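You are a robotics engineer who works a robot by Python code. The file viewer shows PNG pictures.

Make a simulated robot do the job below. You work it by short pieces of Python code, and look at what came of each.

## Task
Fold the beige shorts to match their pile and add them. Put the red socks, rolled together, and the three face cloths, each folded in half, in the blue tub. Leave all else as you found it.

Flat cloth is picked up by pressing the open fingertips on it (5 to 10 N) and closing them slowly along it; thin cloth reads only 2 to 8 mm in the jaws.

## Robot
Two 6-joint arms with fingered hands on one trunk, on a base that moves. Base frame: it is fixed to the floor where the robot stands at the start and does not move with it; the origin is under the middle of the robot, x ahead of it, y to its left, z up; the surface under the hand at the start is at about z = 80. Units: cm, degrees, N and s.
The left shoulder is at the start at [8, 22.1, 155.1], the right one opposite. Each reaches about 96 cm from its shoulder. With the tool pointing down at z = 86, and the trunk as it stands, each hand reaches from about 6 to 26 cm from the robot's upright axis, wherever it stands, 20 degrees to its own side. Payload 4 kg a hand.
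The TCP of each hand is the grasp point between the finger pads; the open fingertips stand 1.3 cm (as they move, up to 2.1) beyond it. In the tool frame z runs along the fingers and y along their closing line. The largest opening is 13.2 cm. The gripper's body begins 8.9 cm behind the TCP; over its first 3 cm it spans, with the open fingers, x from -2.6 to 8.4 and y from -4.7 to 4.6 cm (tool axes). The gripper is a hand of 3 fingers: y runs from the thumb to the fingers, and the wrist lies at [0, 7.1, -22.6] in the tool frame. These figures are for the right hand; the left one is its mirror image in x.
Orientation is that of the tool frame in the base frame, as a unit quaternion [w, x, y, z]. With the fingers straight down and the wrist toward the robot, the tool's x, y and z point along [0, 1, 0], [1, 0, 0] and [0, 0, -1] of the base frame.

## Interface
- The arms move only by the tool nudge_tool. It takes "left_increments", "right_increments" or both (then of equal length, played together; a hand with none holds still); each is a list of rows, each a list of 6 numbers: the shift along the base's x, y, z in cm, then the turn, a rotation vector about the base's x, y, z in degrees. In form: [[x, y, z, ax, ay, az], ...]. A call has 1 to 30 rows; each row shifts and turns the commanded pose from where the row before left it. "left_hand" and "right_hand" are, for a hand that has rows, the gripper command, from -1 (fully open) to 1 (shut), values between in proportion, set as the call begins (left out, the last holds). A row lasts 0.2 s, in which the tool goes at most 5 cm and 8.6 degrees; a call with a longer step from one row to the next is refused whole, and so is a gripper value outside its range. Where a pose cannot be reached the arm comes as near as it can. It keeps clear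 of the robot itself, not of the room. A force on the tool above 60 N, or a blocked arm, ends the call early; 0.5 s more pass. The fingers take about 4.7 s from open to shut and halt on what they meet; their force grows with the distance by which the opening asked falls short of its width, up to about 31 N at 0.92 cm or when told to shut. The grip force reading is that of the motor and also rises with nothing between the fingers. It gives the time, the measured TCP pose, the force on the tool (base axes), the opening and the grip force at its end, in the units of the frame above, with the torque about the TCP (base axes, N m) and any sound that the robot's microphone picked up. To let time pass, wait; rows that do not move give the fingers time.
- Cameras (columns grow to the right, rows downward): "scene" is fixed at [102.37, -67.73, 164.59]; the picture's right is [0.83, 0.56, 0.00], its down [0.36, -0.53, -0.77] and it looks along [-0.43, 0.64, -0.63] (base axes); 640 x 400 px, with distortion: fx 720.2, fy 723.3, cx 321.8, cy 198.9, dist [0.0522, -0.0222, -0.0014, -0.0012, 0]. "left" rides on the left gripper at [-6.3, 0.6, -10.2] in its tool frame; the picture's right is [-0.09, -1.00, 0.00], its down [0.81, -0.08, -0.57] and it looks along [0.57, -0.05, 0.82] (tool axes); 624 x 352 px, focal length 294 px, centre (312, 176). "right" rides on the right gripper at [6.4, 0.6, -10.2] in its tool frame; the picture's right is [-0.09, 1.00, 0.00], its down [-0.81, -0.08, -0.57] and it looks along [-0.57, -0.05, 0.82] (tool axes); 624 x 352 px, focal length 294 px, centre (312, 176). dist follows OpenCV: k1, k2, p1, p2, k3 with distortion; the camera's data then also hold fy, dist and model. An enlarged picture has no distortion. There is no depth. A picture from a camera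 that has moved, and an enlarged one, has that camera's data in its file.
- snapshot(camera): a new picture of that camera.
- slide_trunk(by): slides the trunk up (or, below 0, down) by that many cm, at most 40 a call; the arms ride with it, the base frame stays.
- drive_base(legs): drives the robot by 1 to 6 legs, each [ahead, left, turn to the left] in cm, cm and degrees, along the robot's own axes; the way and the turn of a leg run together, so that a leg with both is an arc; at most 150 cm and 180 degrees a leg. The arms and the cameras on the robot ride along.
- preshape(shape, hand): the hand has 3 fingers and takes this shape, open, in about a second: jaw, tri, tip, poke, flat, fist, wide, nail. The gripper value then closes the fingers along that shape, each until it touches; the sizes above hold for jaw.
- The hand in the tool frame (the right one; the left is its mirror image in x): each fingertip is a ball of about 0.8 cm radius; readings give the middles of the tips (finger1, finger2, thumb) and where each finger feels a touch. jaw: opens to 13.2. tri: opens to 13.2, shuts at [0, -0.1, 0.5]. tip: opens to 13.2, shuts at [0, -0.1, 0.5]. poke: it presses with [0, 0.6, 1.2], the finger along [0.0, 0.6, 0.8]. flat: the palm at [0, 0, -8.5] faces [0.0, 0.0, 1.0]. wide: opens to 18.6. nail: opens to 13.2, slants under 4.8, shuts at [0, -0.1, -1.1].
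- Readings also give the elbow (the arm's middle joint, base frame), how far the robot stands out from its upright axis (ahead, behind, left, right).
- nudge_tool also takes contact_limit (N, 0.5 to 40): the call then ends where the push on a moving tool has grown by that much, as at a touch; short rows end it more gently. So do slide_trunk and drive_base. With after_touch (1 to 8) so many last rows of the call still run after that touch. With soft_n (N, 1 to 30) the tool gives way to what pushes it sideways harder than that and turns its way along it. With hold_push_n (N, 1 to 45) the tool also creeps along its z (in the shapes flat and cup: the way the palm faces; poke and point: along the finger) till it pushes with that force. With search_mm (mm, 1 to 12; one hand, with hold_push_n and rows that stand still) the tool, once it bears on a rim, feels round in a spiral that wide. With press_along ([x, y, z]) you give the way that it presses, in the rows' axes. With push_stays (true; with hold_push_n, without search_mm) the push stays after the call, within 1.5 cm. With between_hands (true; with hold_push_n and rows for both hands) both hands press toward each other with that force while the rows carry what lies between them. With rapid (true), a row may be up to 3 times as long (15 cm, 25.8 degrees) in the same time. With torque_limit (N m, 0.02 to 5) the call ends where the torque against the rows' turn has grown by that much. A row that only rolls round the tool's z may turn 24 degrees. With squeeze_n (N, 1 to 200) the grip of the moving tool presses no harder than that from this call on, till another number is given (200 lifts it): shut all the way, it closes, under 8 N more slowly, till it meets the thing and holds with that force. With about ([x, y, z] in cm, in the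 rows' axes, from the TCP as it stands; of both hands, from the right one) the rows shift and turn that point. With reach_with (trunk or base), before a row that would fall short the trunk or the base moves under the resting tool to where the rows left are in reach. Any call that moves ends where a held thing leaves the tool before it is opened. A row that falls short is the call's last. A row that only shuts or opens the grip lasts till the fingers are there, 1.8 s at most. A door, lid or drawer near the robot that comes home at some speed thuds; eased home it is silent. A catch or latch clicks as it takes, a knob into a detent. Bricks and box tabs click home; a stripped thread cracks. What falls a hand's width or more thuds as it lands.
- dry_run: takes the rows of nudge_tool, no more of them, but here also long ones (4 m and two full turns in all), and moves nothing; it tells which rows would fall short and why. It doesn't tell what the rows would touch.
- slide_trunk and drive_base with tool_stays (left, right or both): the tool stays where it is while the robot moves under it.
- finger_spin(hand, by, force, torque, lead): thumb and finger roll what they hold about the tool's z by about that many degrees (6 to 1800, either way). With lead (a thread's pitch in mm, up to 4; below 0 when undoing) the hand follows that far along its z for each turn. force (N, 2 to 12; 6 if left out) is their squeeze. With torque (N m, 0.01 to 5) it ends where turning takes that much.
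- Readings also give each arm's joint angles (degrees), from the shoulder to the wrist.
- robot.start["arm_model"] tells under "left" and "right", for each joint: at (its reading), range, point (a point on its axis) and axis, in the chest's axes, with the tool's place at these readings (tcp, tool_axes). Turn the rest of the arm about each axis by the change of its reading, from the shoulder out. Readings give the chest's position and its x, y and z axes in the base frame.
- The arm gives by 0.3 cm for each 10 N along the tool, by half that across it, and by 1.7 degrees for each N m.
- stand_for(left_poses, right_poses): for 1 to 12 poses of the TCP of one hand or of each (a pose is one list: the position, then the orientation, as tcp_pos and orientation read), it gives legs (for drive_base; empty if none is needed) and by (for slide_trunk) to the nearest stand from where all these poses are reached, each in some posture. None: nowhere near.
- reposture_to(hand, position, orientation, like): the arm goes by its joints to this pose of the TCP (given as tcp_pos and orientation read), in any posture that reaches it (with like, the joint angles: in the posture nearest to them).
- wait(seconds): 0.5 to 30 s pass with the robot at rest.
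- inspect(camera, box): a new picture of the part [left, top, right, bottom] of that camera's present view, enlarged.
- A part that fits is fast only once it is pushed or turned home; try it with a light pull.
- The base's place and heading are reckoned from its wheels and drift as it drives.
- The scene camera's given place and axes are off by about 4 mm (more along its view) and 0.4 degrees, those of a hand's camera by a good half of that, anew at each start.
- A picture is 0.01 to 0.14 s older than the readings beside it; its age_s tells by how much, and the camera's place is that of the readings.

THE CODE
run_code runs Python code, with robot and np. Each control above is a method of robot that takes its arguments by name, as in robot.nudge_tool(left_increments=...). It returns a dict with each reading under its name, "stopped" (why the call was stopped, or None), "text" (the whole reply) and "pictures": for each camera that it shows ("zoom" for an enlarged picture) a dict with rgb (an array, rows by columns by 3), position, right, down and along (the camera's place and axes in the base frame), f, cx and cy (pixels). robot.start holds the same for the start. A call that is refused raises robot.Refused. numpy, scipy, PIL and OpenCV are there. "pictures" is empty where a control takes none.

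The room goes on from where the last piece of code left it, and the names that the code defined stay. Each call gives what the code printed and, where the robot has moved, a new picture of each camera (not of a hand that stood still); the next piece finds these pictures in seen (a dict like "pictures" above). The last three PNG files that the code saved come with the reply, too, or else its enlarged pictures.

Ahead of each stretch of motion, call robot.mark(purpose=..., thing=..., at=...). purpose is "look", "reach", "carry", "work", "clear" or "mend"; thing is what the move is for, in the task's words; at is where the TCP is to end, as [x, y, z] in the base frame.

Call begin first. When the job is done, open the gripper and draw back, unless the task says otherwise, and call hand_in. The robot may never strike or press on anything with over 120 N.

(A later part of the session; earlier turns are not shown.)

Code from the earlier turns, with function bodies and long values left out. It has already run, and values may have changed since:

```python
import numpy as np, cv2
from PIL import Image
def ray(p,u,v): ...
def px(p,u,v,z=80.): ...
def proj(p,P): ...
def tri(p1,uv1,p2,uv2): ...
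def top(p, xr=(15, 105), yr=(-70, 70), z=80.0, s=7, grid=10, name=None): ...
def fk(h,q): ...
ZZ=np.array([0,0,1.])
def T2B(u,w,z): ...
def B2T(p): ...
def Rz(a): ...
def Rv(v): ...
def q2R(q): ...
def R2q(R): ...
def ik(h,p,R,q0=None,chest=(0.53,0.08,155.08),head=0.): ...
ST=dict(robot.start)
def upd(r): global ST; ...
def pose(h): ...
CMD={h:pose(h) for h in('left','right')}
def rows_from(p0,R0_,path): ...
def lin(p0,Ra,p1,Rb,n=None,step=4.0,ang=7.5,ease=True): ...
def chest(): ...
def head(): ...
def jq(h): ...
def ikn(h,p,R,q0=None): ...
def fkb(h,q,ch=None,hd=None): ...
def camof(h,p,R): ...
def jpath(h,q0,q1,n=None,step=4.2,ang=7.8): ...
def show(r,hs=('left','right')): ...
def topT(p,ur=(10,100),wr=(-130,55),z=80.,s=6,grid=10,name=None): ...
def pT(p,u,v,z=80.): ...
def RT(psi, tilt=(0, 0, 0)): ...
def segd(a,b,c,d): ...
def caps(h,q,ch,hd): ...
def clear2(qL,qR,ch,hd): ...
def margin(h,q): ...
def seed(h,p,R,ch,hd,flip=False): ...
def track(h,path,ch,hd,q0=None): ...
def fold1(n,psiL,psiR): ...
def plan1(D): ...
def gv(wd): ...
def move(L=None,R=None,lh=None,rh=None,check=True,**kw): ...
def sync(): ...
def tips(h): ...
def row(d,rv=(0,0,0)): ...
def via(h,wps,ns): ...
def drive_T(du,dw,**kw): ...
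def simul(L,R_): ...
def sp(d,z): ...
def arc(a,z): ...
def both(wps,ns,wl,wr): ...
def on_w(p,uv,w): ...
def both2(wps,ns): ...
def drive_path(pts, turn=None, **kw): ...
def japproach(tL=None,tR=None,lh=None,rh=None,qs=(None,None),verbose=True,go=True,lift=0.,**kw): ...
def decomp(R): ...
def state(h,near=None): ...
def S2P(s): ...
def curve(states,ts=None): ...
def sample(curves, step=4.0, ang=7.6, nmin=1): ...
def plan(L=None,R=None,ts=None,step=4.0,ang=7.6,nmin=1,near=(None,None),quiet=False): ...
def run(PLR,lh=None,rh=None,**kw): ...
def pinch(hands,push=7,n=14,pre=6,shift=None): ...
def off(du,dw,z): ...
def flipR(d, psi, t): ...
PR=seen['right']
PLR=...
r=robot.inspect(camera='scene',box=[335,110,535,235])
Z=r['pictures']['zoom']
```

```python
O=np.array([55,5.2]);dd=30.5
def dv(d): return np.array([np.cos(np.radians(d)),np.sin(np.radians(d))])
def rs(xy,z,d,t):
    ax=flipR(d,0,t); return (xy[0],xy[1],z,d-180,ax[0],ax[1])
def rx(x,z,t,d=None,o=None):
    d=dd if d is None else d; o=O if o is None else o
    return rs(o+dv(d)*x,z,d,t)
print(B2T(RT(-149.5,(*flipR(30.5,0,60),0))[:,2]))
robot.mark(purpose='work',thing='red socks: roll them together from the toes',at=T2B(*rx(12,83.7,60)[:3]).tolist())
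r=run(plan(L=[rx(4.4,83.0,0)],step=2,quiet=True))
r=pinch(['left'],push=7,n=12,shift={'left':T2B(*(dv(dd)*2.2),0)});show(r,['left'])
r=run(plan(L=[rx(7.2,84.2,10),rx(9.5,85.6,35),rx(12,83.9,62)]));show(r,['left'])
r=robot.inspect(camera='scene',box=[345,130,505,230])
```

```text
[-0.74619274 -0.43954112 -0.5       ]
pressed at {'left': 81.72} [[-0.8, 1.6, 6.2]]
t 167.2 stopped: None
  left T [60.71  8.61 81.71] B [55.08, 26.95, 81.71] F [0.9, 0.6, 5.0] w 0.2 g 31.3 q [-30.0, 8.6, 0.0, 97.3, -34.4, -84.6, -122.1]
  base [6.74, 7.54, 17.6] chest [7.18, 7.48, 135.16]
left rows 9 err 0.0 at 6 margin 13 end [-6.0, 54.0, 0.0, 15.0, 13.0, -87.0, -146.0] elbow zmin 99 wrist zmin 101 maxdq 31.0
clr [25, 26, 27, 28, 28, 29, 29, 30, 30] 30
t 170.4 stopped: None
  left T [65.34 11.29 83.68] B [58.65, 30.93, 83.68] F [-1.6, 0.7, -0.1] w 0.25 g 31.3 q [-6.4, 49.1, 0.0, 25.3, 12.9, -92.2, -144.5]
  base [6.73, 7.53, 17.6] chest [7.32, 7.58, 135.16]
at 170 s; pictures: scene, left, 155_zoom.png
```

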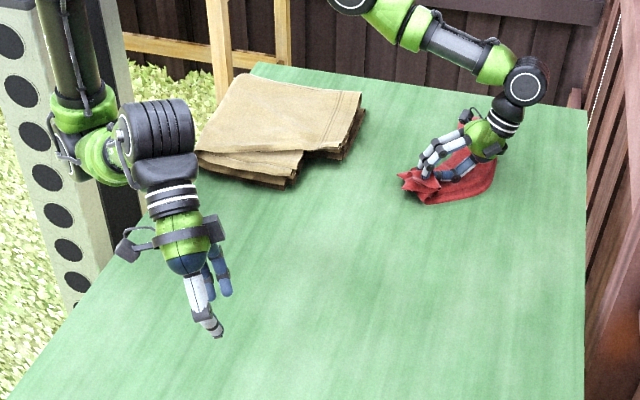

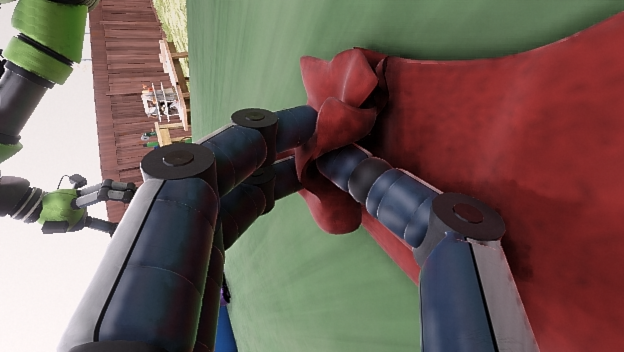

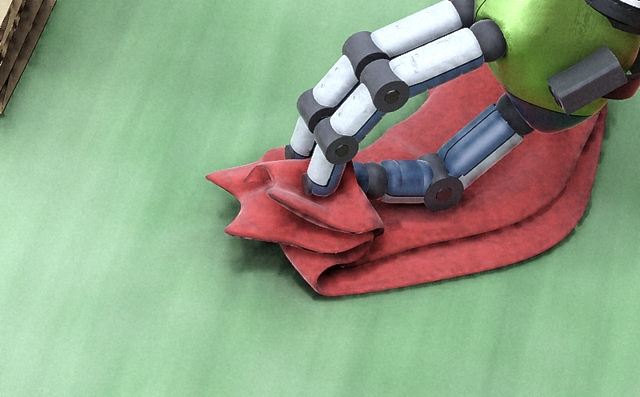

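```python
p,R=CMD['left']
L,_=plan(L=[rx(14.5,84.6,58),rx(15,88,40),rx(10,89,0),rx(7.5,86.5,-25)],ts=[1,2,3.5,5])
L=[(p+ZZ*0.15*i,R) for i in (1,2,3,4)]+L
r=move(L,None,gv(3.2));show(r,['left'])
r=robot.inspect(camera='scene',box=[345,130,505,230])
```

```text
left rows 12 err 0.0 at 2 margin 14 end [-40.0, 4.0, 0.0, 102.0, -60.0, -80.0, -113.0] elbow zmin 98 wrist zmin 103 maxdq 22.0
clr [30, 30, 29, 29, 29, 28, 27, 26, 25, 24, 23, 21] 21
t 174.1 stopped: None
  left T [61.37  8.94 86.55] B [55.6, 27.47, 86.55] F [1.1, -0.3, 0.8] w 3.2 g 0.2 q [-40.2, 3.6, 0.0, 103.1, -60.0, -80.5, -113.5]
  base [6.73, 7.53, 17.6] chest [7.21, 7.51, 135.16]
at 174 s; pictures: scene, left, 159_zoom.png
```

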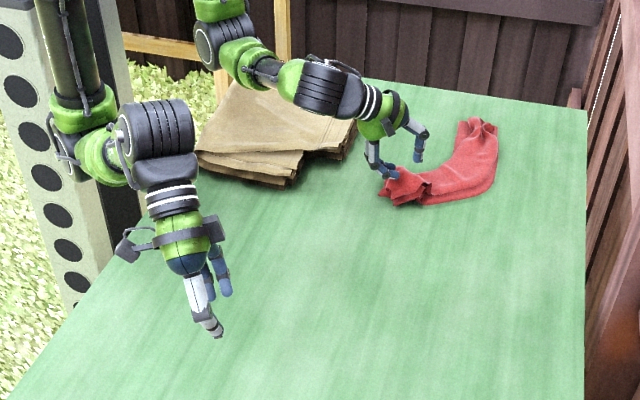

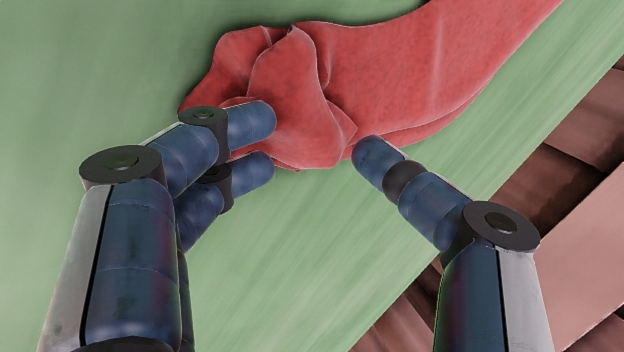

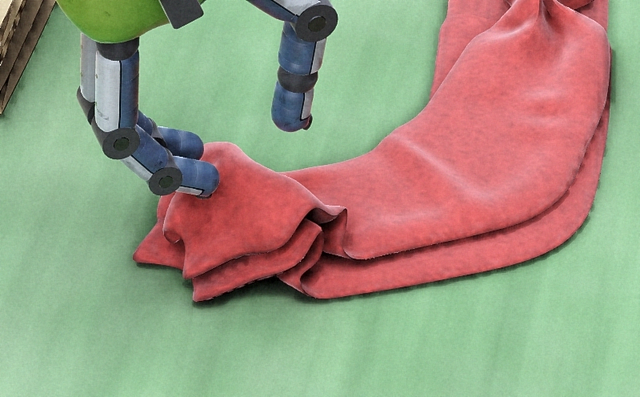

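```python
Z=r['pictures']['zoom'];PL=seen['left']
def xl(P,d=None,o=None):
    d=dd if d is None else d; o=O if o is None else o
    t=B2T(P);v=t[:2]-o;e=dv(d);return np.array([v@e,v@np.array([-e[1],e[0]]),t[2]]).round(1)
def on_l(p,uv,l,d=None,o=None):
    d=dd if d is None else d; o=O if o is None else o
    e=dv(d);n=T2B(-e[1],e[0],0);o3,dr=ray(p,*uv);t=(l+T2B(*o,0)@n-o3@n)/(dr@n);return xl(o3+t*dr,d,o)
print('toe pts',xl(px(Z,135,260,80.2)),xl(px(Z,195,300,80.2)),'fold foot',xl(px(Z,315,297,80.3)))
print('tri apex',tri(Z,(347,208),PL,(358,130)),xl(tri(Z,(347,208),PL,(358,130))[0]))
print('tri toe',xl(tri(Z,(135,260),PL,(178,113))[0]))
for uv in [(322,232),(278,277),(188,278),(305,215),(235,143)]: print(uv,[on_l(Z,uv,l).tolist() for l in(-4,-3,4)])
print([xl(px(PL,*uv,z)).tolist() for uv,z in[((325,90),83),((330,55),82),((292,25),83),((215,45),81.5)]])
r=robot.inspect(camera='left',box=[150,0,430,200])
print([xl(t).tolist() for t in tips('left')],ST['left_fingertips'])
```

```text
toe pts [ 3.1 -0.3 80.2] [ 4.9 -3.7 80.2] fold foot [10.2 -5.  80.3]
tri apex (array([60.32203202, 30.58424965, 82.17188038]), np.float64(0.25043029601011607)) [12.8 -1.5 82.2]
tri toe [ 3.  -0.2 80.2]
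(322, 232) [[10.7, -4.0, 83.2], [11.1, -3.0, 82.4], [14.4, 4.0, 76.3]]
(278, 277) [[8.7, -4.0, 81.0], [9.2, -3.0, 80.1], [12.3, 4.0, 73.9]]
(188, 278) [[4.3, -4.0, 81.8], [4.7, -3.0, 80.9], [7.5, 4.0, 74.8]]
(305, 215) [[9.7, -4.0, 84.4], [10.2, -3.0, 83.5], [13.4, 4.0, 77.6]]
(235, 143) [[6.0, -4.0, 89.1], [6.4, -3.0, 88.3], [9.3, 4.0, 82.7]]
[[9.6, 1.5, 83.0], [10.2, 2.9, 82.0], [7.7, 4.4, 83.0], [4.8, 3.3, 81.5]]
[[5.5, 1.2, 85.1], [5.4, -1.2, 85.1], [9.8, -0.1, 87.3]] [[-1.23, 2.35, 0.49], [1.24, 2.37, 0.47], [0.04, -2.53, 0.38]]
at 174 s; pictures: 161_zoom.png
```

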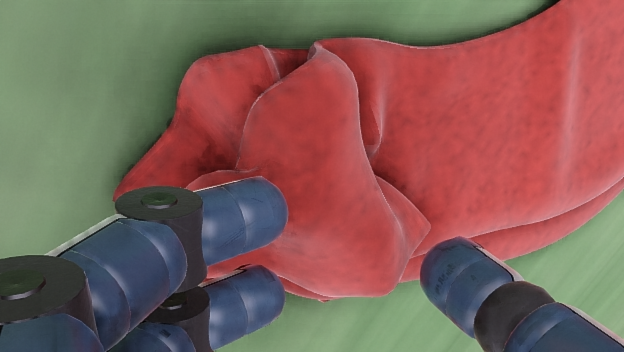

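```python
def tipstate(which,x,z,t,op,l=0.,d=None,o=None):
    # TCP state so that the tip's middle ('F' fingers, 'T' thumb) is at (x,z)
    d=dd if d is None else d; o=O if o is None else o
    y=(op/2+0.8)*(1 if which=='F' else -1); a=np.radians(t)
    ydir=np.array([-np.cos(a),np.sin(a)]); zdir=np.array([-np.sin(a),-np.cos(a)])
    c=np.array([x,z])-y*ydir-0.48*zdir; e=dv(d)
    return rs(o+e*c[0]+np.array([-e[1],e[0]])*l,c[1],d,t)
op=4.5
r=run(plan(L=[tipstate('F',5.8,83,-27,op,l=-0.6),tipstate('F',5.6,81.35,-27,op,l=-0.6)],step=1.2,quiet=True),lh=gv(op))
r=run(plan(L=[tipstate('F',2.2,81.3,-22,op,l=-0.6),tipstate('F',1.4,81.45,0,op,l=-0.4)],step=1.2,ang=5,quiet=True));show(r,['left'])
r=robot.inspect(camera='scene',box=[345,130,505,230])
```

```text
t 178.7 stopped: None
  left T [59.07  7.14 81.94] B [53.97, 25.04, 81.94] F [0.6, 0.8, 0.8] w 4.5 g 0.1 q [-33.0, 7.7, 0.0, 98.7, -35.6, -86.8, -120.3]
  base [6.74, 7.53, 17.6] chest [7.24, 7.52, 135.16]
at 179 s; pictures: scene, left, 166_zoom.png
```

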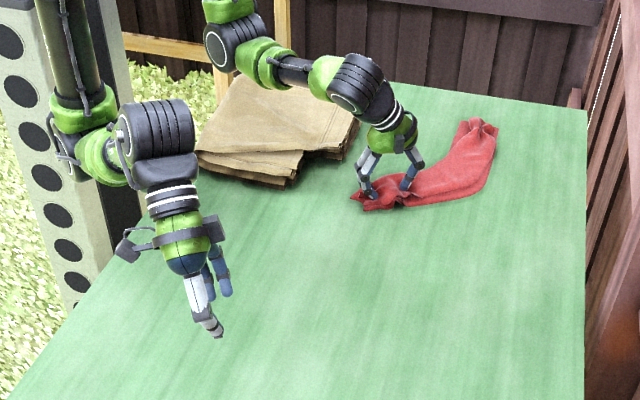

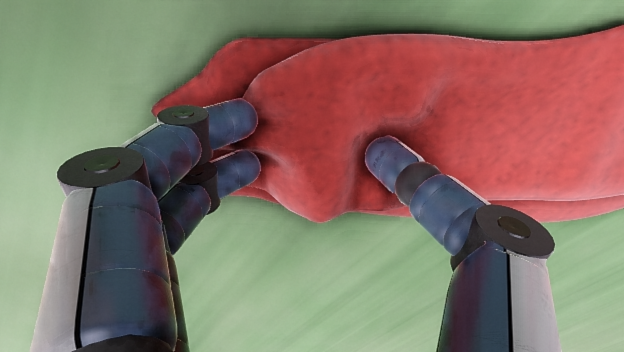

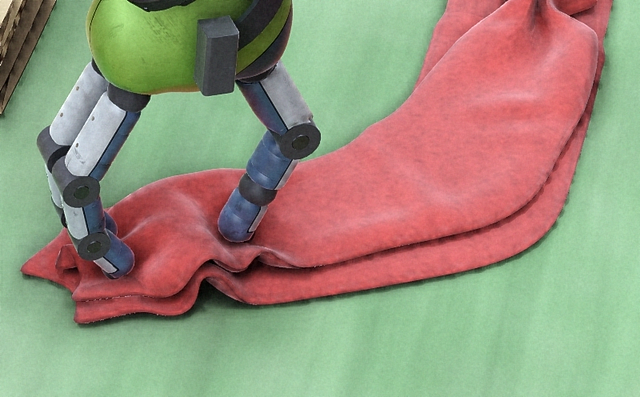

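```python
r=pinch(['left'],push=7,n=12,pre=4,shift={'left':T2B(*(dv(dd)*2.2),0)});show(r,['left'])
r=run(plan(L=[rx(7.2,85,-12),rx(8,85.4,-44),rx(5,82.8,-53)],step=2));show(r,['left'])
r=robot.inspect(camera='scene',box=[320,130,480,230])
```

```text
pressed at {'left': 81.77} [[-1.1, -0.4, 8.7]]
t 183.0 stopped: None
  left T [61.    8.15 81.74] B [55.5, 26.6, 81.74] F [1.0, -0.5, 4.6] w 0.45 g 31.0 q [-30.5, 9.3, 0.0, 96.4, -34.7, -84.6, -121.7]
  base [6.74, 7.53, 17.6] chest [7.19, 7.48, 135.16]
left rows 9 err 0.0 at 6 margin 30 end [-52.0, 1.0, 0.0, 83.0, -94.0, -83.0, -84.0] elbow zmin 98 wrist zmin 91 maxdq 9.0
clr [25, 24, 22, 21, 20, 19, 18, 16, 15] 15
t 185.3 stopped: None
  left T [59.25  7.78 82.64] B [53.95, 25.71, 82.64] F [1.7, 1.6, -0.6] w 0.45 g 31.0 q [-52.8, 0.9, 0.0, 83.5, -93.7, -84.1, -83.6]
  base [6.74, 7.53, 17.6] chest [7.18, 7.48, 135.16]
at 185 s; pictures: scene, left, 172_zoom.png
```

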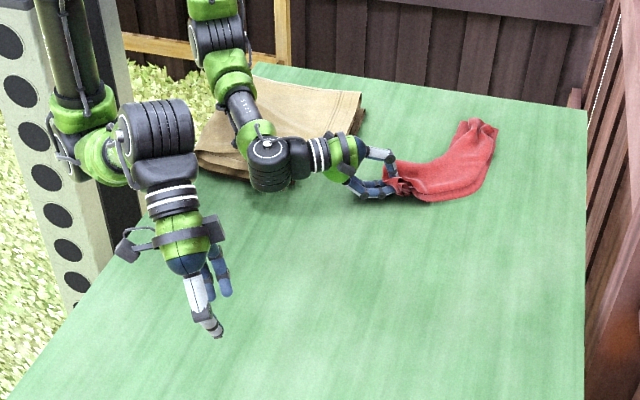

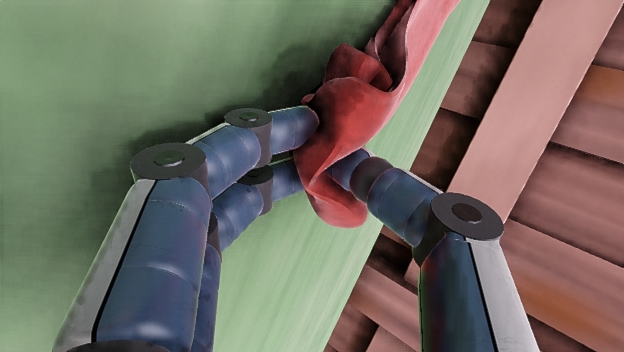

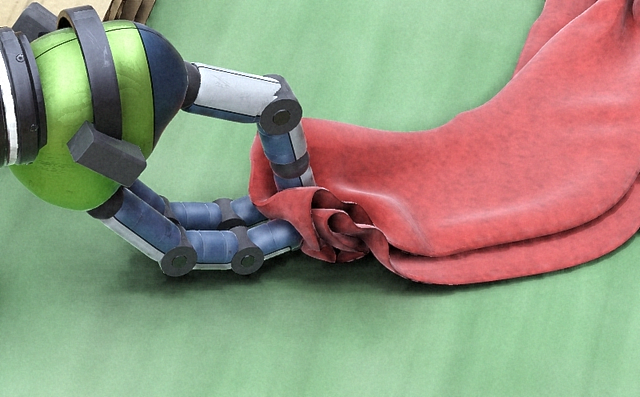

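```python
p,R=CMD['left']
L,_=plan(L=[rx(2.5,83.3,-53),rx(0,83.8,-50),rx(1,87.5,-25),rx(5,88,5)],step=2.5)
L=[(p+ZZ*0.15*i,R) for i in (1,2,3,4)]+L
r=move(L,None,gv(2.2));show(r,['left'])
r=robot.inspect(camera='scene',box=[345,130,505,230])
```

```text
left rows 10 err 0.0 at 4 margin 19 end [-29.0, 12.0, 0.0, 104.0, -30.0, -96.0, -128.0] elbow zmin 98 wrist zmin 91 maxdq 8.0
clr [13, 11, 11, 12, 14, 16, 19, 21, 23, 25] 25
t 188.7 stopped: None
  left T [59.28  7.74 87.97] B [53.99, 25.68, 87.97] F [-0.5, -0.1, -0.2] w 2.1 g 0.1 q [-29.6, 11.7, 0.0, 104.9, -29.8, -96.8, -128.8]
  base [6.74, 7.53, 17.6] chest [7.24, 7.52, 135.16]
at 189 s; pictures: scene, left, 176_zoom.png
```

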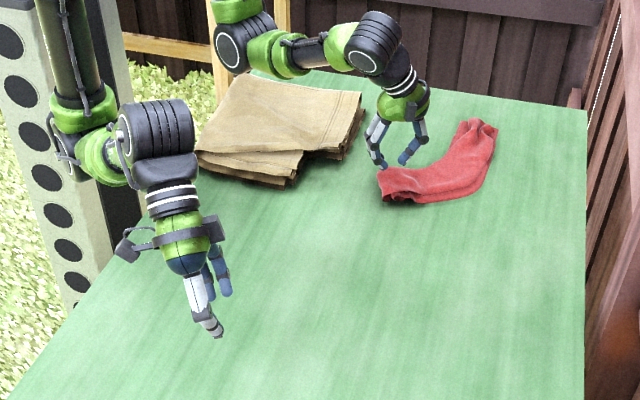

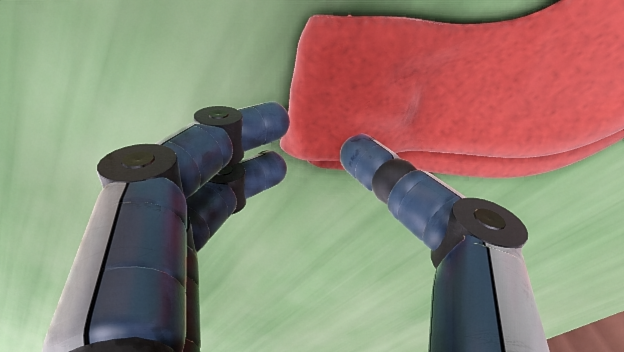

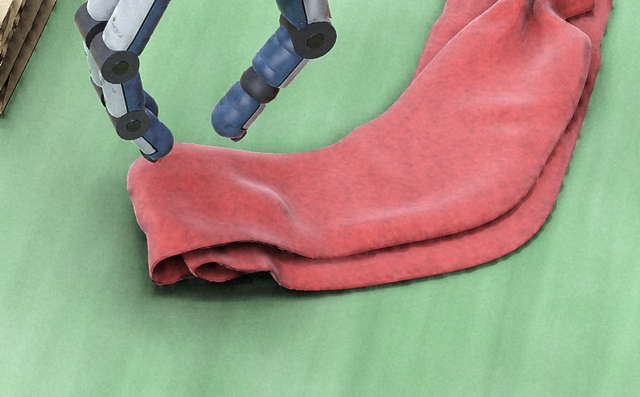

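```python
Z=r['pictures']['zoom'];PL=seen['left']
print('tri',xl(tri(Z,(150,268),PL,(283,147))[0]),xl(tri(Z,(150,150),PL,(313,17))[0]))
for uv in [(150,272),(190,268),(215,281),(275,270),(290,289),(230,242),(165,286)]: print(uv,[on_l(Z,uv,l).tolist() for l in(-4.5,-3.8)])
a=topT(PL,ur=(52,78),wr=(-2,24),z=82,s=28,grid=2,name='a.png')
r=robot.inspect(camera='scene',box=[370,160,440,215]);Image.fromarray(r['pictures']['zoom']['rgb']).save('b.png')
```

```text
tri [ 2.8 -3.  81.9] [ 4.7  4.4 82.9]
(150, 272) [[2.3, -4.5, 83.0], [2.6, -3.8, 82.4]]
(190, 268) [[4.2, -4.5, 82.8], [4.5, -3.8, 82.2]]
(215, 281) [[5.5, -4.5, 81.8], [5.7, -3.8, 81.2]]
(275, 270) [[8.3, -4.5, 81.9], [8.6, -3.8, 81.2]]
(290, 289) [[9.2, -4.5, 80.6], [9.5, -3.8, 79.9]]
(230, 242) [[6.0, -4.5, 84.0], [6.3, -3.8, 83.4]]
(165, 286) [[3.1, -4.5, 82.0], [3.3, -3.8, 81.4]]
at 189 s; pictures: a.png, b.png
```

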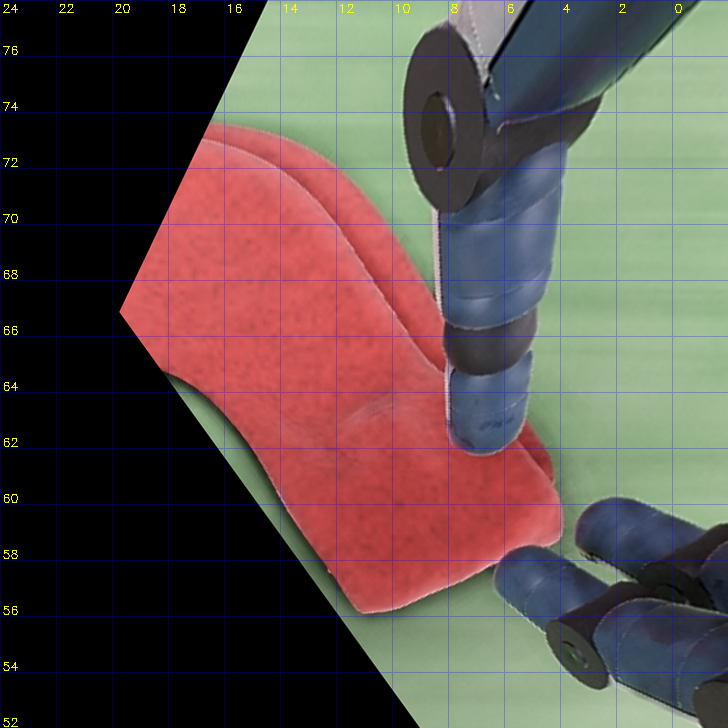

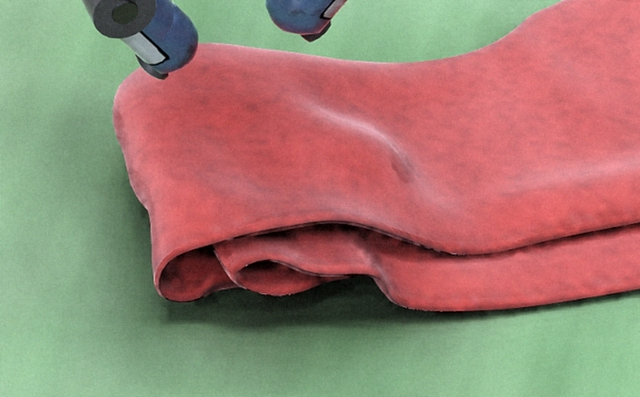

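```python
def close_path(op0,op1,T0,T1,t0,t1,l=0.,rate=0.56,extra=3):
    # rows that keep the thumb on its line while the fingers shut at their own pace
    n=int(np.ceil((op0-op1)/rate));P=[]
    for i in range(1,n+1):
        f=i/n
        P.append(S2P(tipstate('T',T0[0]+(T1[0]-T0[0])*f,T0[1]+(T1[1]-T0[1])*f,t0+(t1-t0)*f,op0+(op1-op0)*f,l=l)))
    return P+[P[-1]]*extra
op=8.4
L,_=plan(L=[tipstate('T',11.8,85.5,14,op,l=0.5)],step=1,quiet=True,nmin=9)
r=move(L,None,gv(op))
r=run(plan(L=[tipstate('T',11.8,81.35,15,op,l=0.5)],step=1.3,quiet=True));show(r,['left'])
r=move(close_path(op,1.2,(11.8,81.35),(8.3,81.35),15,18,l=0.5),None,1.0,squeeze_n=12);show(r,['left'])
r=robot.inspect(camera='scene',box=[355,145,465,220])
```

```text
t 192.3 stopped: None
  left T [60.82  9.3  83.13] B [54.97, 27.64, 83.13] F [-0.7, 0.3, 1.9] w 8.45 g 0.0 q [-22.6, 13.8, 0.0, 94.6, -19.7, -92.5, -129.9]
  base [6.74, 7.53, 17.6] chest [7.24, 7.53, 135.17]
t 196.2 stopped: None
  left T [60.88  9.22 82.3 ] B [55.05, 27.58, 82.3] F [-0.4, -0.1, 4.5] w 0.2 g 12.2 q [-21.6, 14.7, 0.0, 91.9, -17.4, -92.2, -130.5]
  base [6.73, 7.53, 17.6] chest [7.21, 7.52, 135.16]
at 196 s; pictures: scene, left, 185_zoom.png
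```

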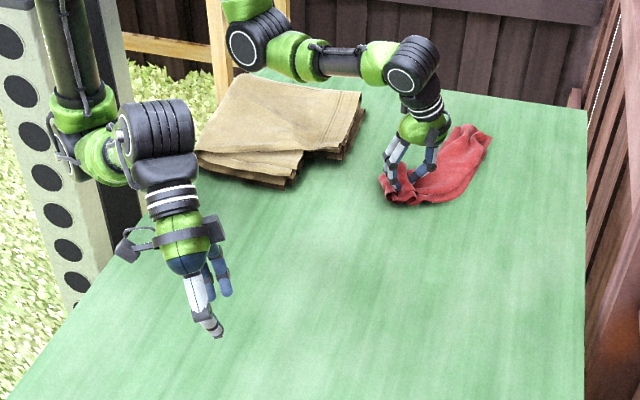

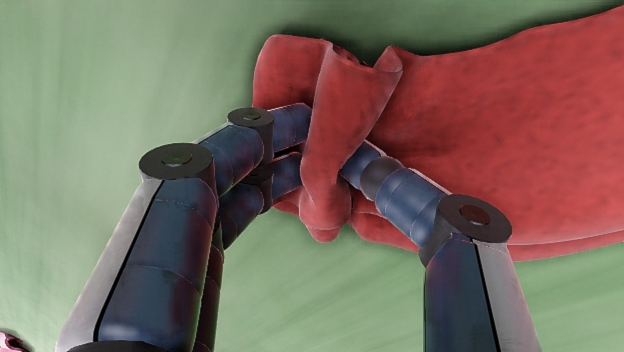

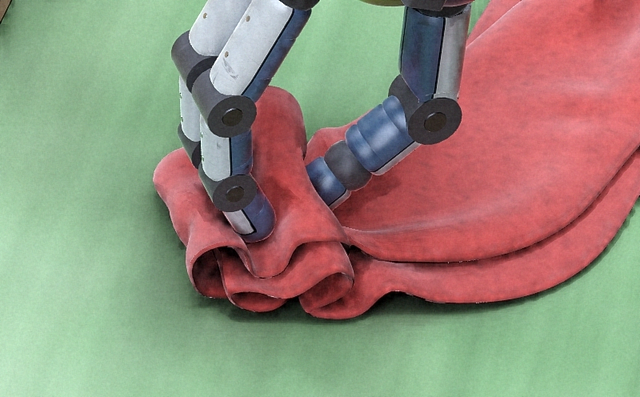

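```python
print([xl(t).tolist() for t in tips('left')])
op=5.8;xT=8.0
n=10;P=[]
for i in range(1,n+1):
    f=i/n; P.append(S2P(tipstate('T',xT,81.45,18+16*np.sin(np.pi*min(f,1)*0.75),0.2+(op-0.2)*f,l=0.5)))
P+=[S2P(tipstate('T',xT,81.4-0.1*k/4,t,op,l=0.5)) for k,t in enumerate((22,15,8,2,-1))]
r=move(P,None,gv(op));show(r,['left']);print([xl(t).tolist() for t in tips('left')])
r=robot.inspect(camera='scene',box=[355,145,465,220])
```

```text
[[6.2, 1.7, 81.9], [6.2, -0.7, 81.9], [8.4, 0.5, 81.3]]
t 199.9 stopped: None
  left T [58.47  7.75 81.64] B [53.21, 25.44, 81.64] F [1.1, 1.5, 0.8] w 5.03 g 2.2 q [-33.1, 6.1, 0.0, 100.0, -36.2, -86.2, -119.9]
  base [6.73, 7.53, 17.6] chest [7.2, 7.51, 135.16]
[[1.3, 1.6, 81.1], [1.2, -0.8, 81.1], [7.7, 0.5, 81.4]]
at 200 s; pictures: scene, left, 189_zoom.png
```

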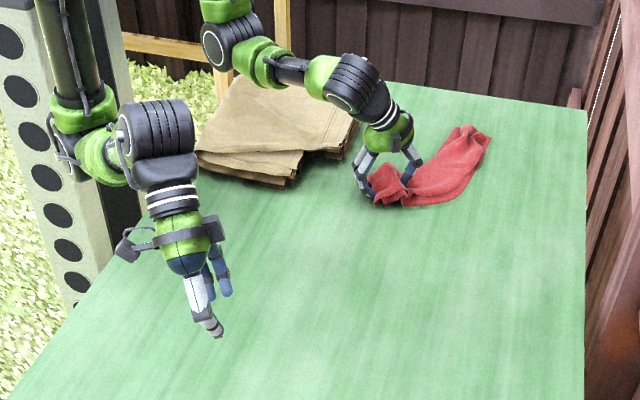

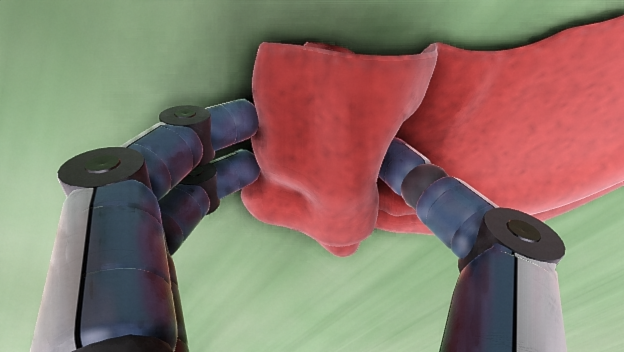

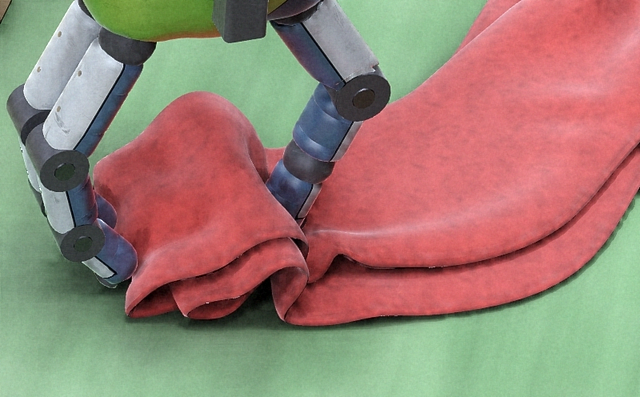

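```python
r=move(close_path(5.0,1.4,(7.7,81.3),(7.7,81.35),-2,-5,l=0.5,extra=4),None,1.0,squeeze_n=14);show(r,['left']);print([xl(t).tolist() for t in tips('left')])
r=robot.inspect(camera='scene',box=[355,145,465,220])
```

```text
t 202.8 stopped: None
  left T [60.01  8.81 81.74] B [54.35, 26.92, 81.74] F [0.5, -0.3, 1.1] w 1.5 g 13.8 q [-32.6, 6.1, 0.0, 99.2, -39.6, -83.2, -119.9]
  base [6.73, 7.53, 17.6] chest [7.2, 7.5, 135.16]
[[5.1, 1.7, 81.3], [5.1, -0.7, 81.3], [7.4, 0.6, 81.6]]
at 203 s; pictures: scene, left, 193_zoom.png
```

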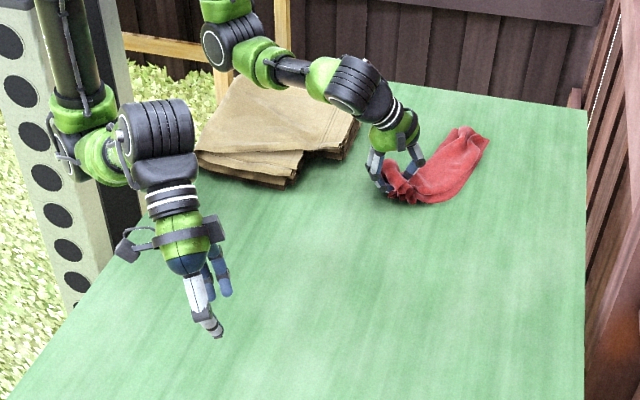

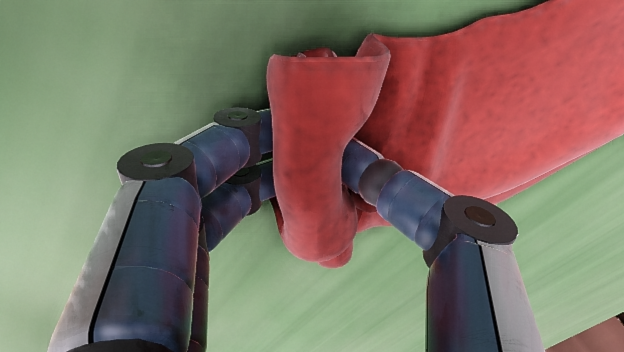

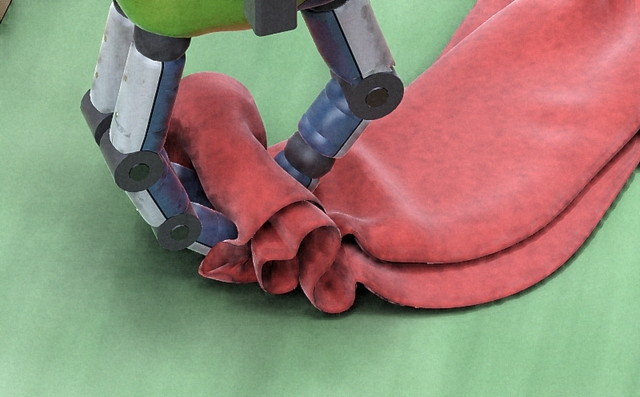

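```python
c=np.array([60.0,8.8])
def cs(x,z,t,d,l=0.):
    e=dv(d); return rs(c+e*x+np.array([-e[1],e[0]])*l,z,d,t)
r=run(plan(L=[cs(0.5,83.5,-18,35),cs(0.8,84.2,-42,44),cs(-1.0,83.2,-54,48)],step=2));show(r,['left'])
r=robot.inspect(camera='scene',box=[345,125,505,225]);Image.fromarray(r['pictures']['zoom']['rgb']).save('b.png')
p,R=CMD['left']
L,_=plan(L=[cs(-3.5,83.7,-54,48),cs(-6.5,84.2,-50,48),cs(-5.5,88.5,-25,50),cs(-1,89,10,54)],step=2.5,quiet=True)
L=[(p+ZZ*0.12*i,R) for i in (1,2,3,4)]+L
r=move(L,None,gv(2.8),squeeze_n=200);show(r,['left'])
r=robot.inspect(camera='scene',box=[345,125,505,225]);Z=r['pictures']['zoom'];Image.fromarray(Z['rgb']).save('c.png')
```

```text
left rows 7 err 0.0 at 5 margin 14 end [-52.0, 12.0, 0.0, 70.0, -92.0, -101.0, -82.0] elbow zmin 98 wrist zmin 91 maxdq 9.0
clr [23, 22, 20, 19, 18, 17, 15] 15
t 204.7 stopped: None
  left T [59.39  7.96 83.13] B [54.02, 25.92, 83.13] F [1.4, 1.4, -0.9] w 1.45 g 13.9 q [-52.3, 12.0, 0.0, 69.9, -92.6, -101.3, -82.7]
  base [6.74, 7.53, 17.6] chest [7.24, 7.42, 135.16]
t 208.4 stopped: None
  left T [59.42  8.03 88.95] B [54.03, 26.0, 88.95] F [-0.9, -0.7, -0.5] w 2.83 g 0.1 q [-27.4, 15.2, 0.0, 102.4, -31.4, -109.8, -110.8]
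  base [6.74, 7.53, 17.6] chest [7.24, 7.52, 135.16]
at 208 s; pictures: scene, left, b.png, c.png
```

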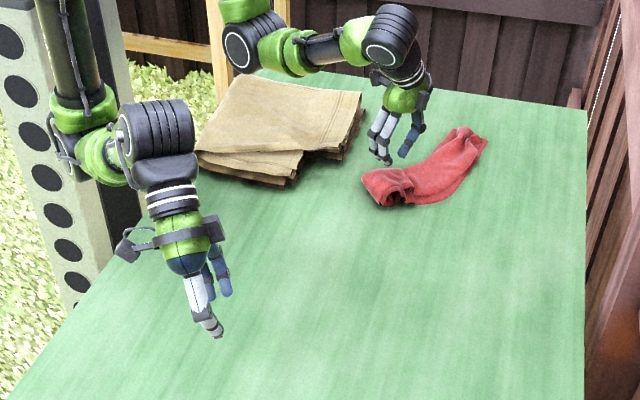

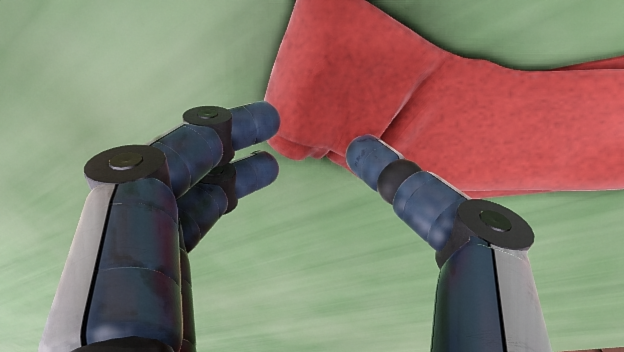

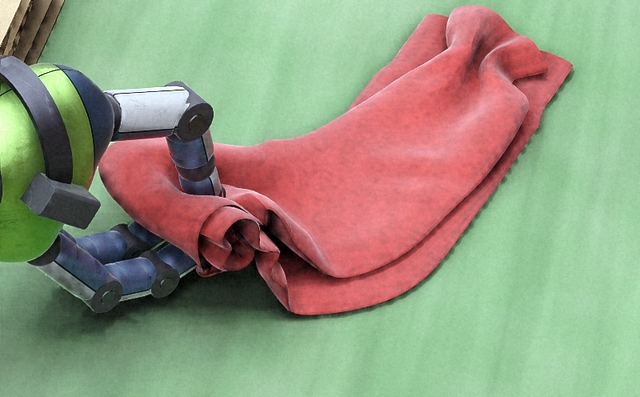

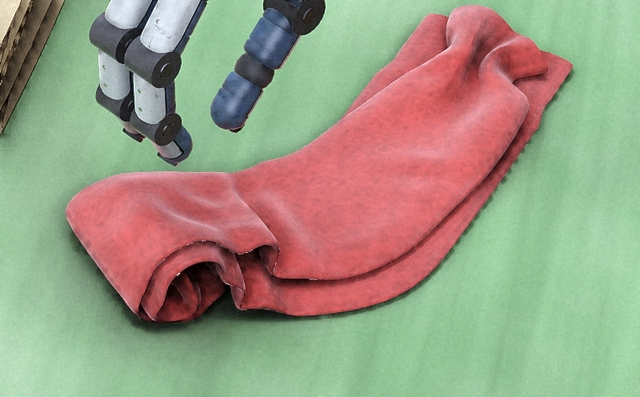

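```python
PL=seen['left']
a=topT(Z,ur=(48,80),wr=(-4,36),z=80.5,s=20,grid=2,name='a.png')
a=topT(PL,ur=(48,80),wr=(-4,36),z=82.2,s=20,grid=2,name='b.png')
for n,a_,b_ in [('ruck end',(233,175),(447,52)),('top edge',(262,248),(372,143)),('rear R',(140,315),(275,150)),('lower R',(243,305),(327,160))]:
    P_,e=tri(Z,a_,PL,b_);print(n,B2T(P_).round(1),round(e,1))
r=robot.inspect(camera='scene',box=[355,155,435,215]);Image.fromarray(r['pictures']['zoom']['rgb']).save('c.png')
```

```text
ruck end [60.5 14.8 80.7] 0.6
top edge [63.3  8.9 81.5] 0.0
rear R [59.8  2.6 81.9] 1.9
lower R [63.3  5.3 81. ] 0.3
at 208 s; pictures: a.png, b.png, c.png
```

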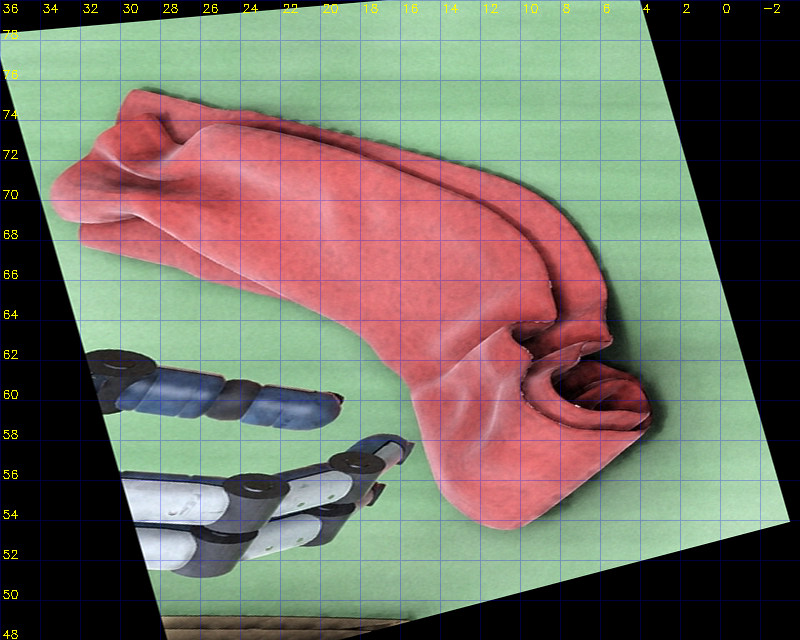

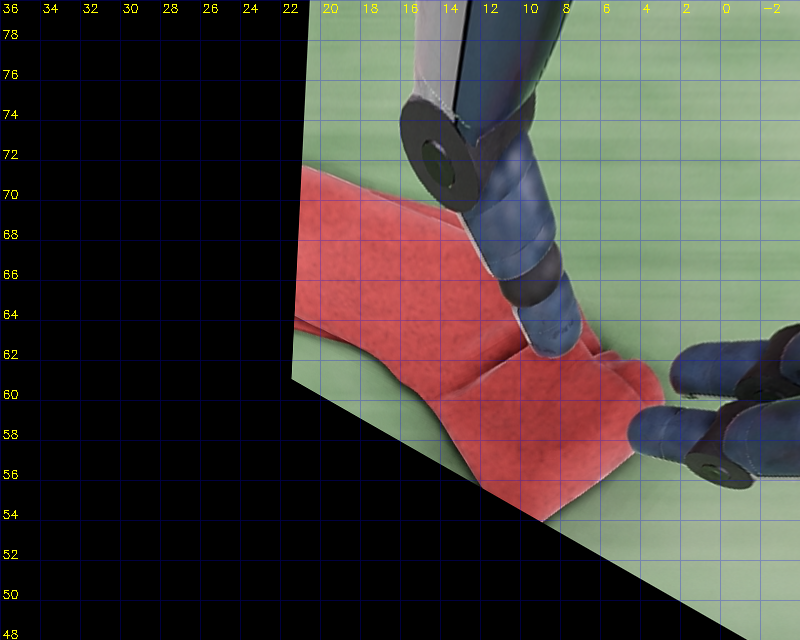

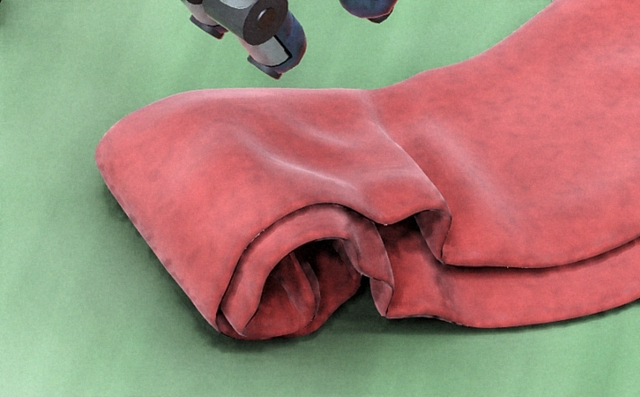

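```python
O=np.array([56.6,6.2]);dd=47.
op=8.4
L,_=plan(L=[tipstate('T',8.6,85.0,17,op,l=0.2)],step=1,quiet=True,nmin=9)
r=move(L,None,gv(op))
r=run(plan(L=[tipstate('T',8.6,81.4,16,op,l=0.2)],step=1.3,quiet=True));show(r,['left'])
r=move(close_path(op,1.5,(8.6,81.4),(4.2,81.35),16,32,l=0.2,extra=4),None,1.0,squeeze_n=14);show(r,['left']);print([xl(t).tolist() for t in tips('left')])
r=robot.inspect(camera='scene',box=[345,145,455,220])
```

```text
t 211.9 stopped: None
  left T [59.11  9.21 83.26] B [53.37, 27.02, 83.26] F [-1.1, -1.4, 1.3] w 8.45 g 0.1 q [-23.1, 12.2, 0.0, 97.0, -22.4, -99.8, -115.3]
  base [6.74, 7.53, 17.6] chest [7.24, 7.53, 135.16]
t 215.8 stopped: None
  left T [58.64  8.61 82.59] B [53.11, 26.31, 82.59] F [-1.9, -0.3, 0.9] w 0.0 g 13.6 q [-16.9, 15.3, 0.0, 90.4, -7.7, -102.0, -117.4]
  base [6.73, 7.53, 17.6] chest [7.24, 7.54, 135.16]
[[2.0, 1.3, 82.5], [2.1, -1.1, 82.5], [4.1, 0.1, 81.5]]
at 216 s; pictures: scene, left, 209_zoom.png
```

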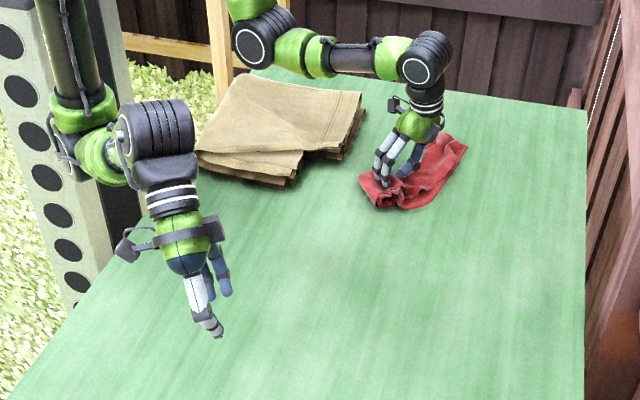

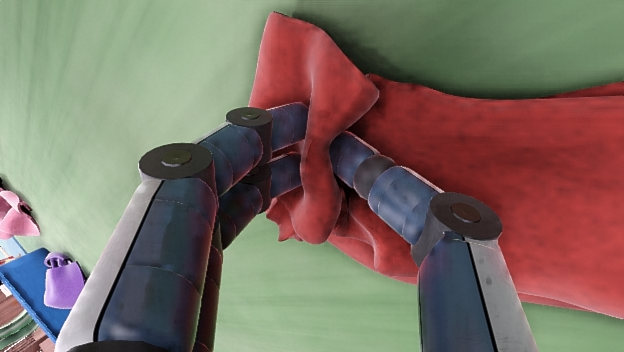

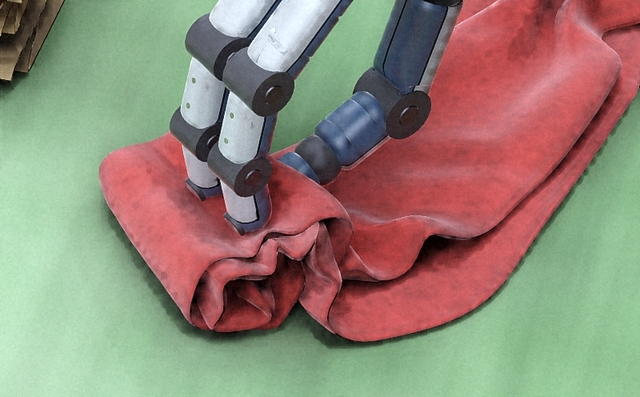

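```python
Z=r['pictures']['zoom']
print('rear R',on_l(Z,(193,322),-4.3),xl(px(Z,193,322,81.3)),'rear L',xl(px(Z,100,165,82)),xl(px(Z,100,165,82.6)))
op=6.4;xT=4.3
n=13;P=[]
for i in range(1,n+1):
    f=i/n; P.append(S2P(tipstate('T',xT,81.5,32+8*np.sin(np.pi*f)-4*f,op*min(1,f*1.1),l=0.0)))
P+=[S2P(tipstate('T',xT,81.45,t,op,l=0.0)) for t in (21,14,7,1,-2)]
r=move(P,None,gv(op),squeeze_n=200);show(r,['left']);print([xl(t).tolist() for t in tips('left')])
r=robot.inspect(camera='scene',box=[340,145,450,220])
```

```text
rear R [-2.  -4.3 81.6] [-1.8 -4.  81.3] rear L [-0.2  4.2 82. ] [-0.7  3.6 82.6]
t 220.0 stopped: None
  left T [56.78  6.46 81.76] B [52.0, 23.69, 81.76] F [0.3, 0.5, 0.1] w 6.45 g 0.0 q [-37.2, 8.1, 0.0, 97.5, -42.2, -97.7, -104.6]
  base [6.73, 7.53, 17.6] chest [7.22, 7.5, 135.16]
[[-3.7, 1.3, 81.1], [-3.6, -1.1, 81.1], [4.5, 0.1, 81.5]]
at 220 s; pictures: scene, left, 213_zoom.png
```

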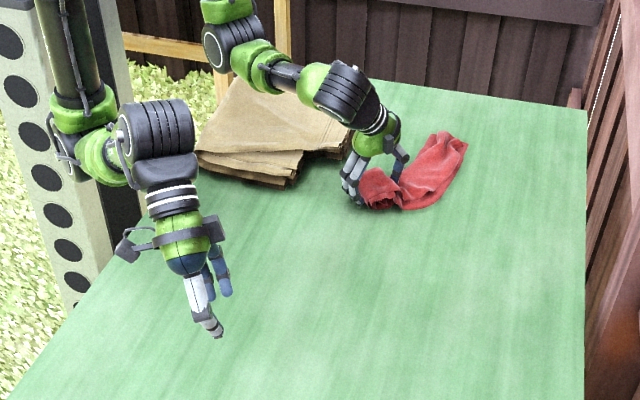

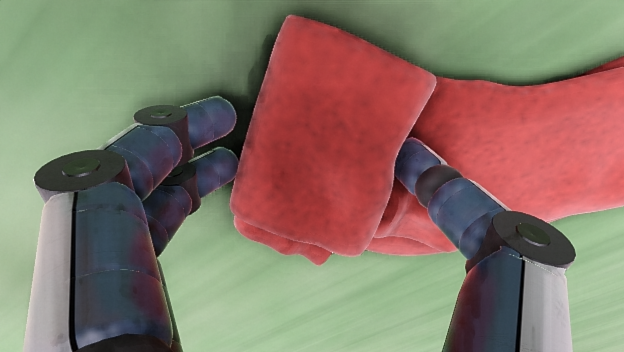

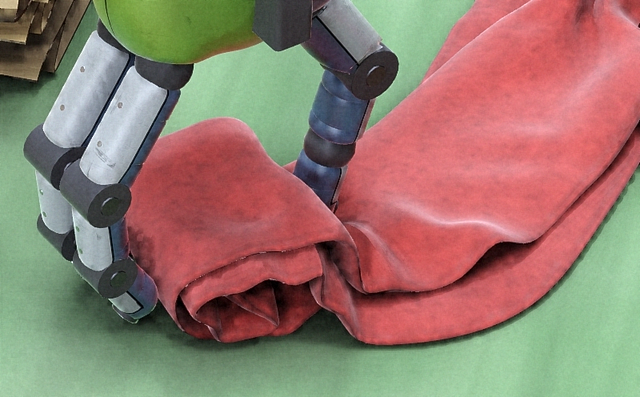

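```python
r=move(close_path(6.4,2.0,(4.5,81.45),(4.2,81.7),-2,-2,l=0.1,extra=4),None,1.0,squeeze_n=14);show(r,['left']);print([xl(t).tolist() for t in tips('left')])
r=robot.inspect(camera='scene',box=[345,120,505,220]);Z=r['pictures']['zoom'];Image.fromarray(Z['rgb']).save('b.png')
a=topT(Z,ur=(48,80),wr=(-4,36),z=80.5,s=20,grid=2,name='a.png')
```

```text
t 223.0 stopped: None
  left T [58.16  8.   82.12] B [52.84, 25.58, 82.12] F [0.0, 0.8, 1.3] w 0.57 g 14.1 q [-34.4, 8.6, 0.0, 97.4, -41.9, -96.6, -106.5]
  base [6.74, 7.53, 17.6] chest [7.21, 7.5, 135.16]
[[1.2, 1.2, 81.5], [1.0, -1.1, 81.6], [3.8, 0.1, 81.6]]
at 223 s; pictures: scene, left, b.png, a.png
```

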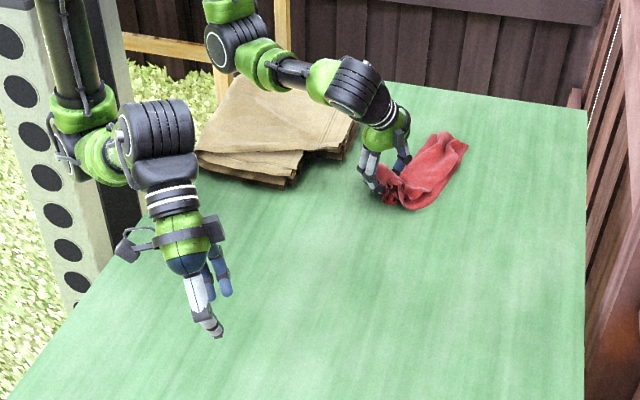

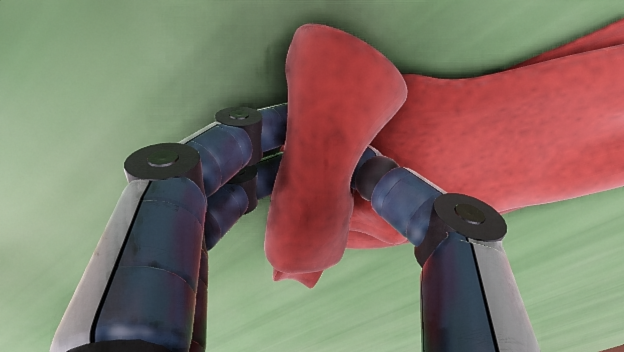

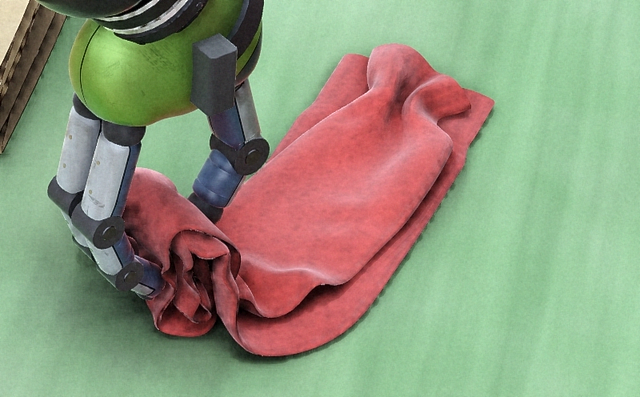

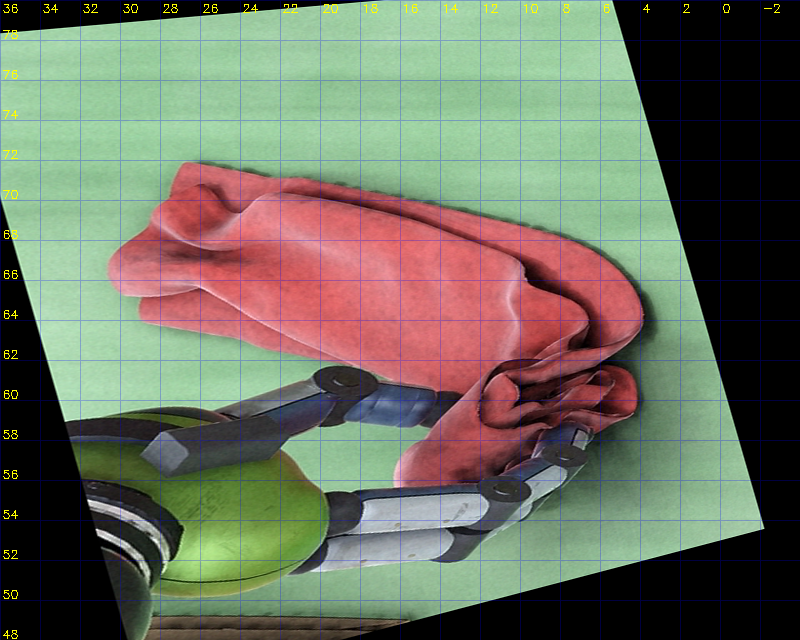

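```python
def ss(u,w,z,d,t,fw=0.):
    s=list(rs((u,w),z,d,t)); s[5]-=fw; return tuple(s)
PLR=plan(L=[ss(59.5,7,91,60,-8,12),ss(62,2,102,78,-15,32),ss(62.5,3,105,82,-20,34),ss(63,8.5,102,85,-30,28),ss(64,18,91,85,-48,10),ss(64.5,25,83.4,85,-54,0)],ts=[2,4.3,5,6,8.5,10.5],step=3,near=(-130,None))
r=run(PLR);show(r,['left'])
r=robot.inspect(camera='scene',box=[345,110,505,210]);Z=r['pictures']['zoom'];Image.fromarray(Z['rgb']).save('b.png')
```

```text
left rows 19 err 1.08 at 9 margin 0 end [-28.0, 25.0, 0.0, 50.0, -88.0, -113.0, -76.0] elbow zmin 99 wrist zmin 91 maxdq 7.0
clr [23, 22, 21, 19, 17, 15, 14, 14, 15, 16, 18, 20, 21, 22, 22, 23, 23, 24, 25] 25
DRY: left hand would fall short: row 8, 9 (row 8: joint 5 at its end (1 is at the shoulder); short by 2.0 cm and 3.0 degrees; another posture of the arm reaches the last pose; with reach_with the robot looks for a place from which the rows are in reach)
left fingertips at the last pose, as now bent (base frame): [[52.5, 43.2, 82.1], [54.9, 43.6, 82.0], [53.4, 44.8, 84.1]]
Traceback (most recent call last):
  File "code81", line 5, in <module>
    r=run(PLR);show(r,['left'])
  File "code57", line 49, in run
    return move(L,R_,lh,rh,**kw)
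  File "code17", line 10, in move
    print('DRY:',d['text']); raise RuntimeError('falls short')
                             ^^^^^^^^^^^^^^^^^^^^^^^^^^^^^^^^^
RuntimeError: falls short
at 223 s; pictures: scene
```

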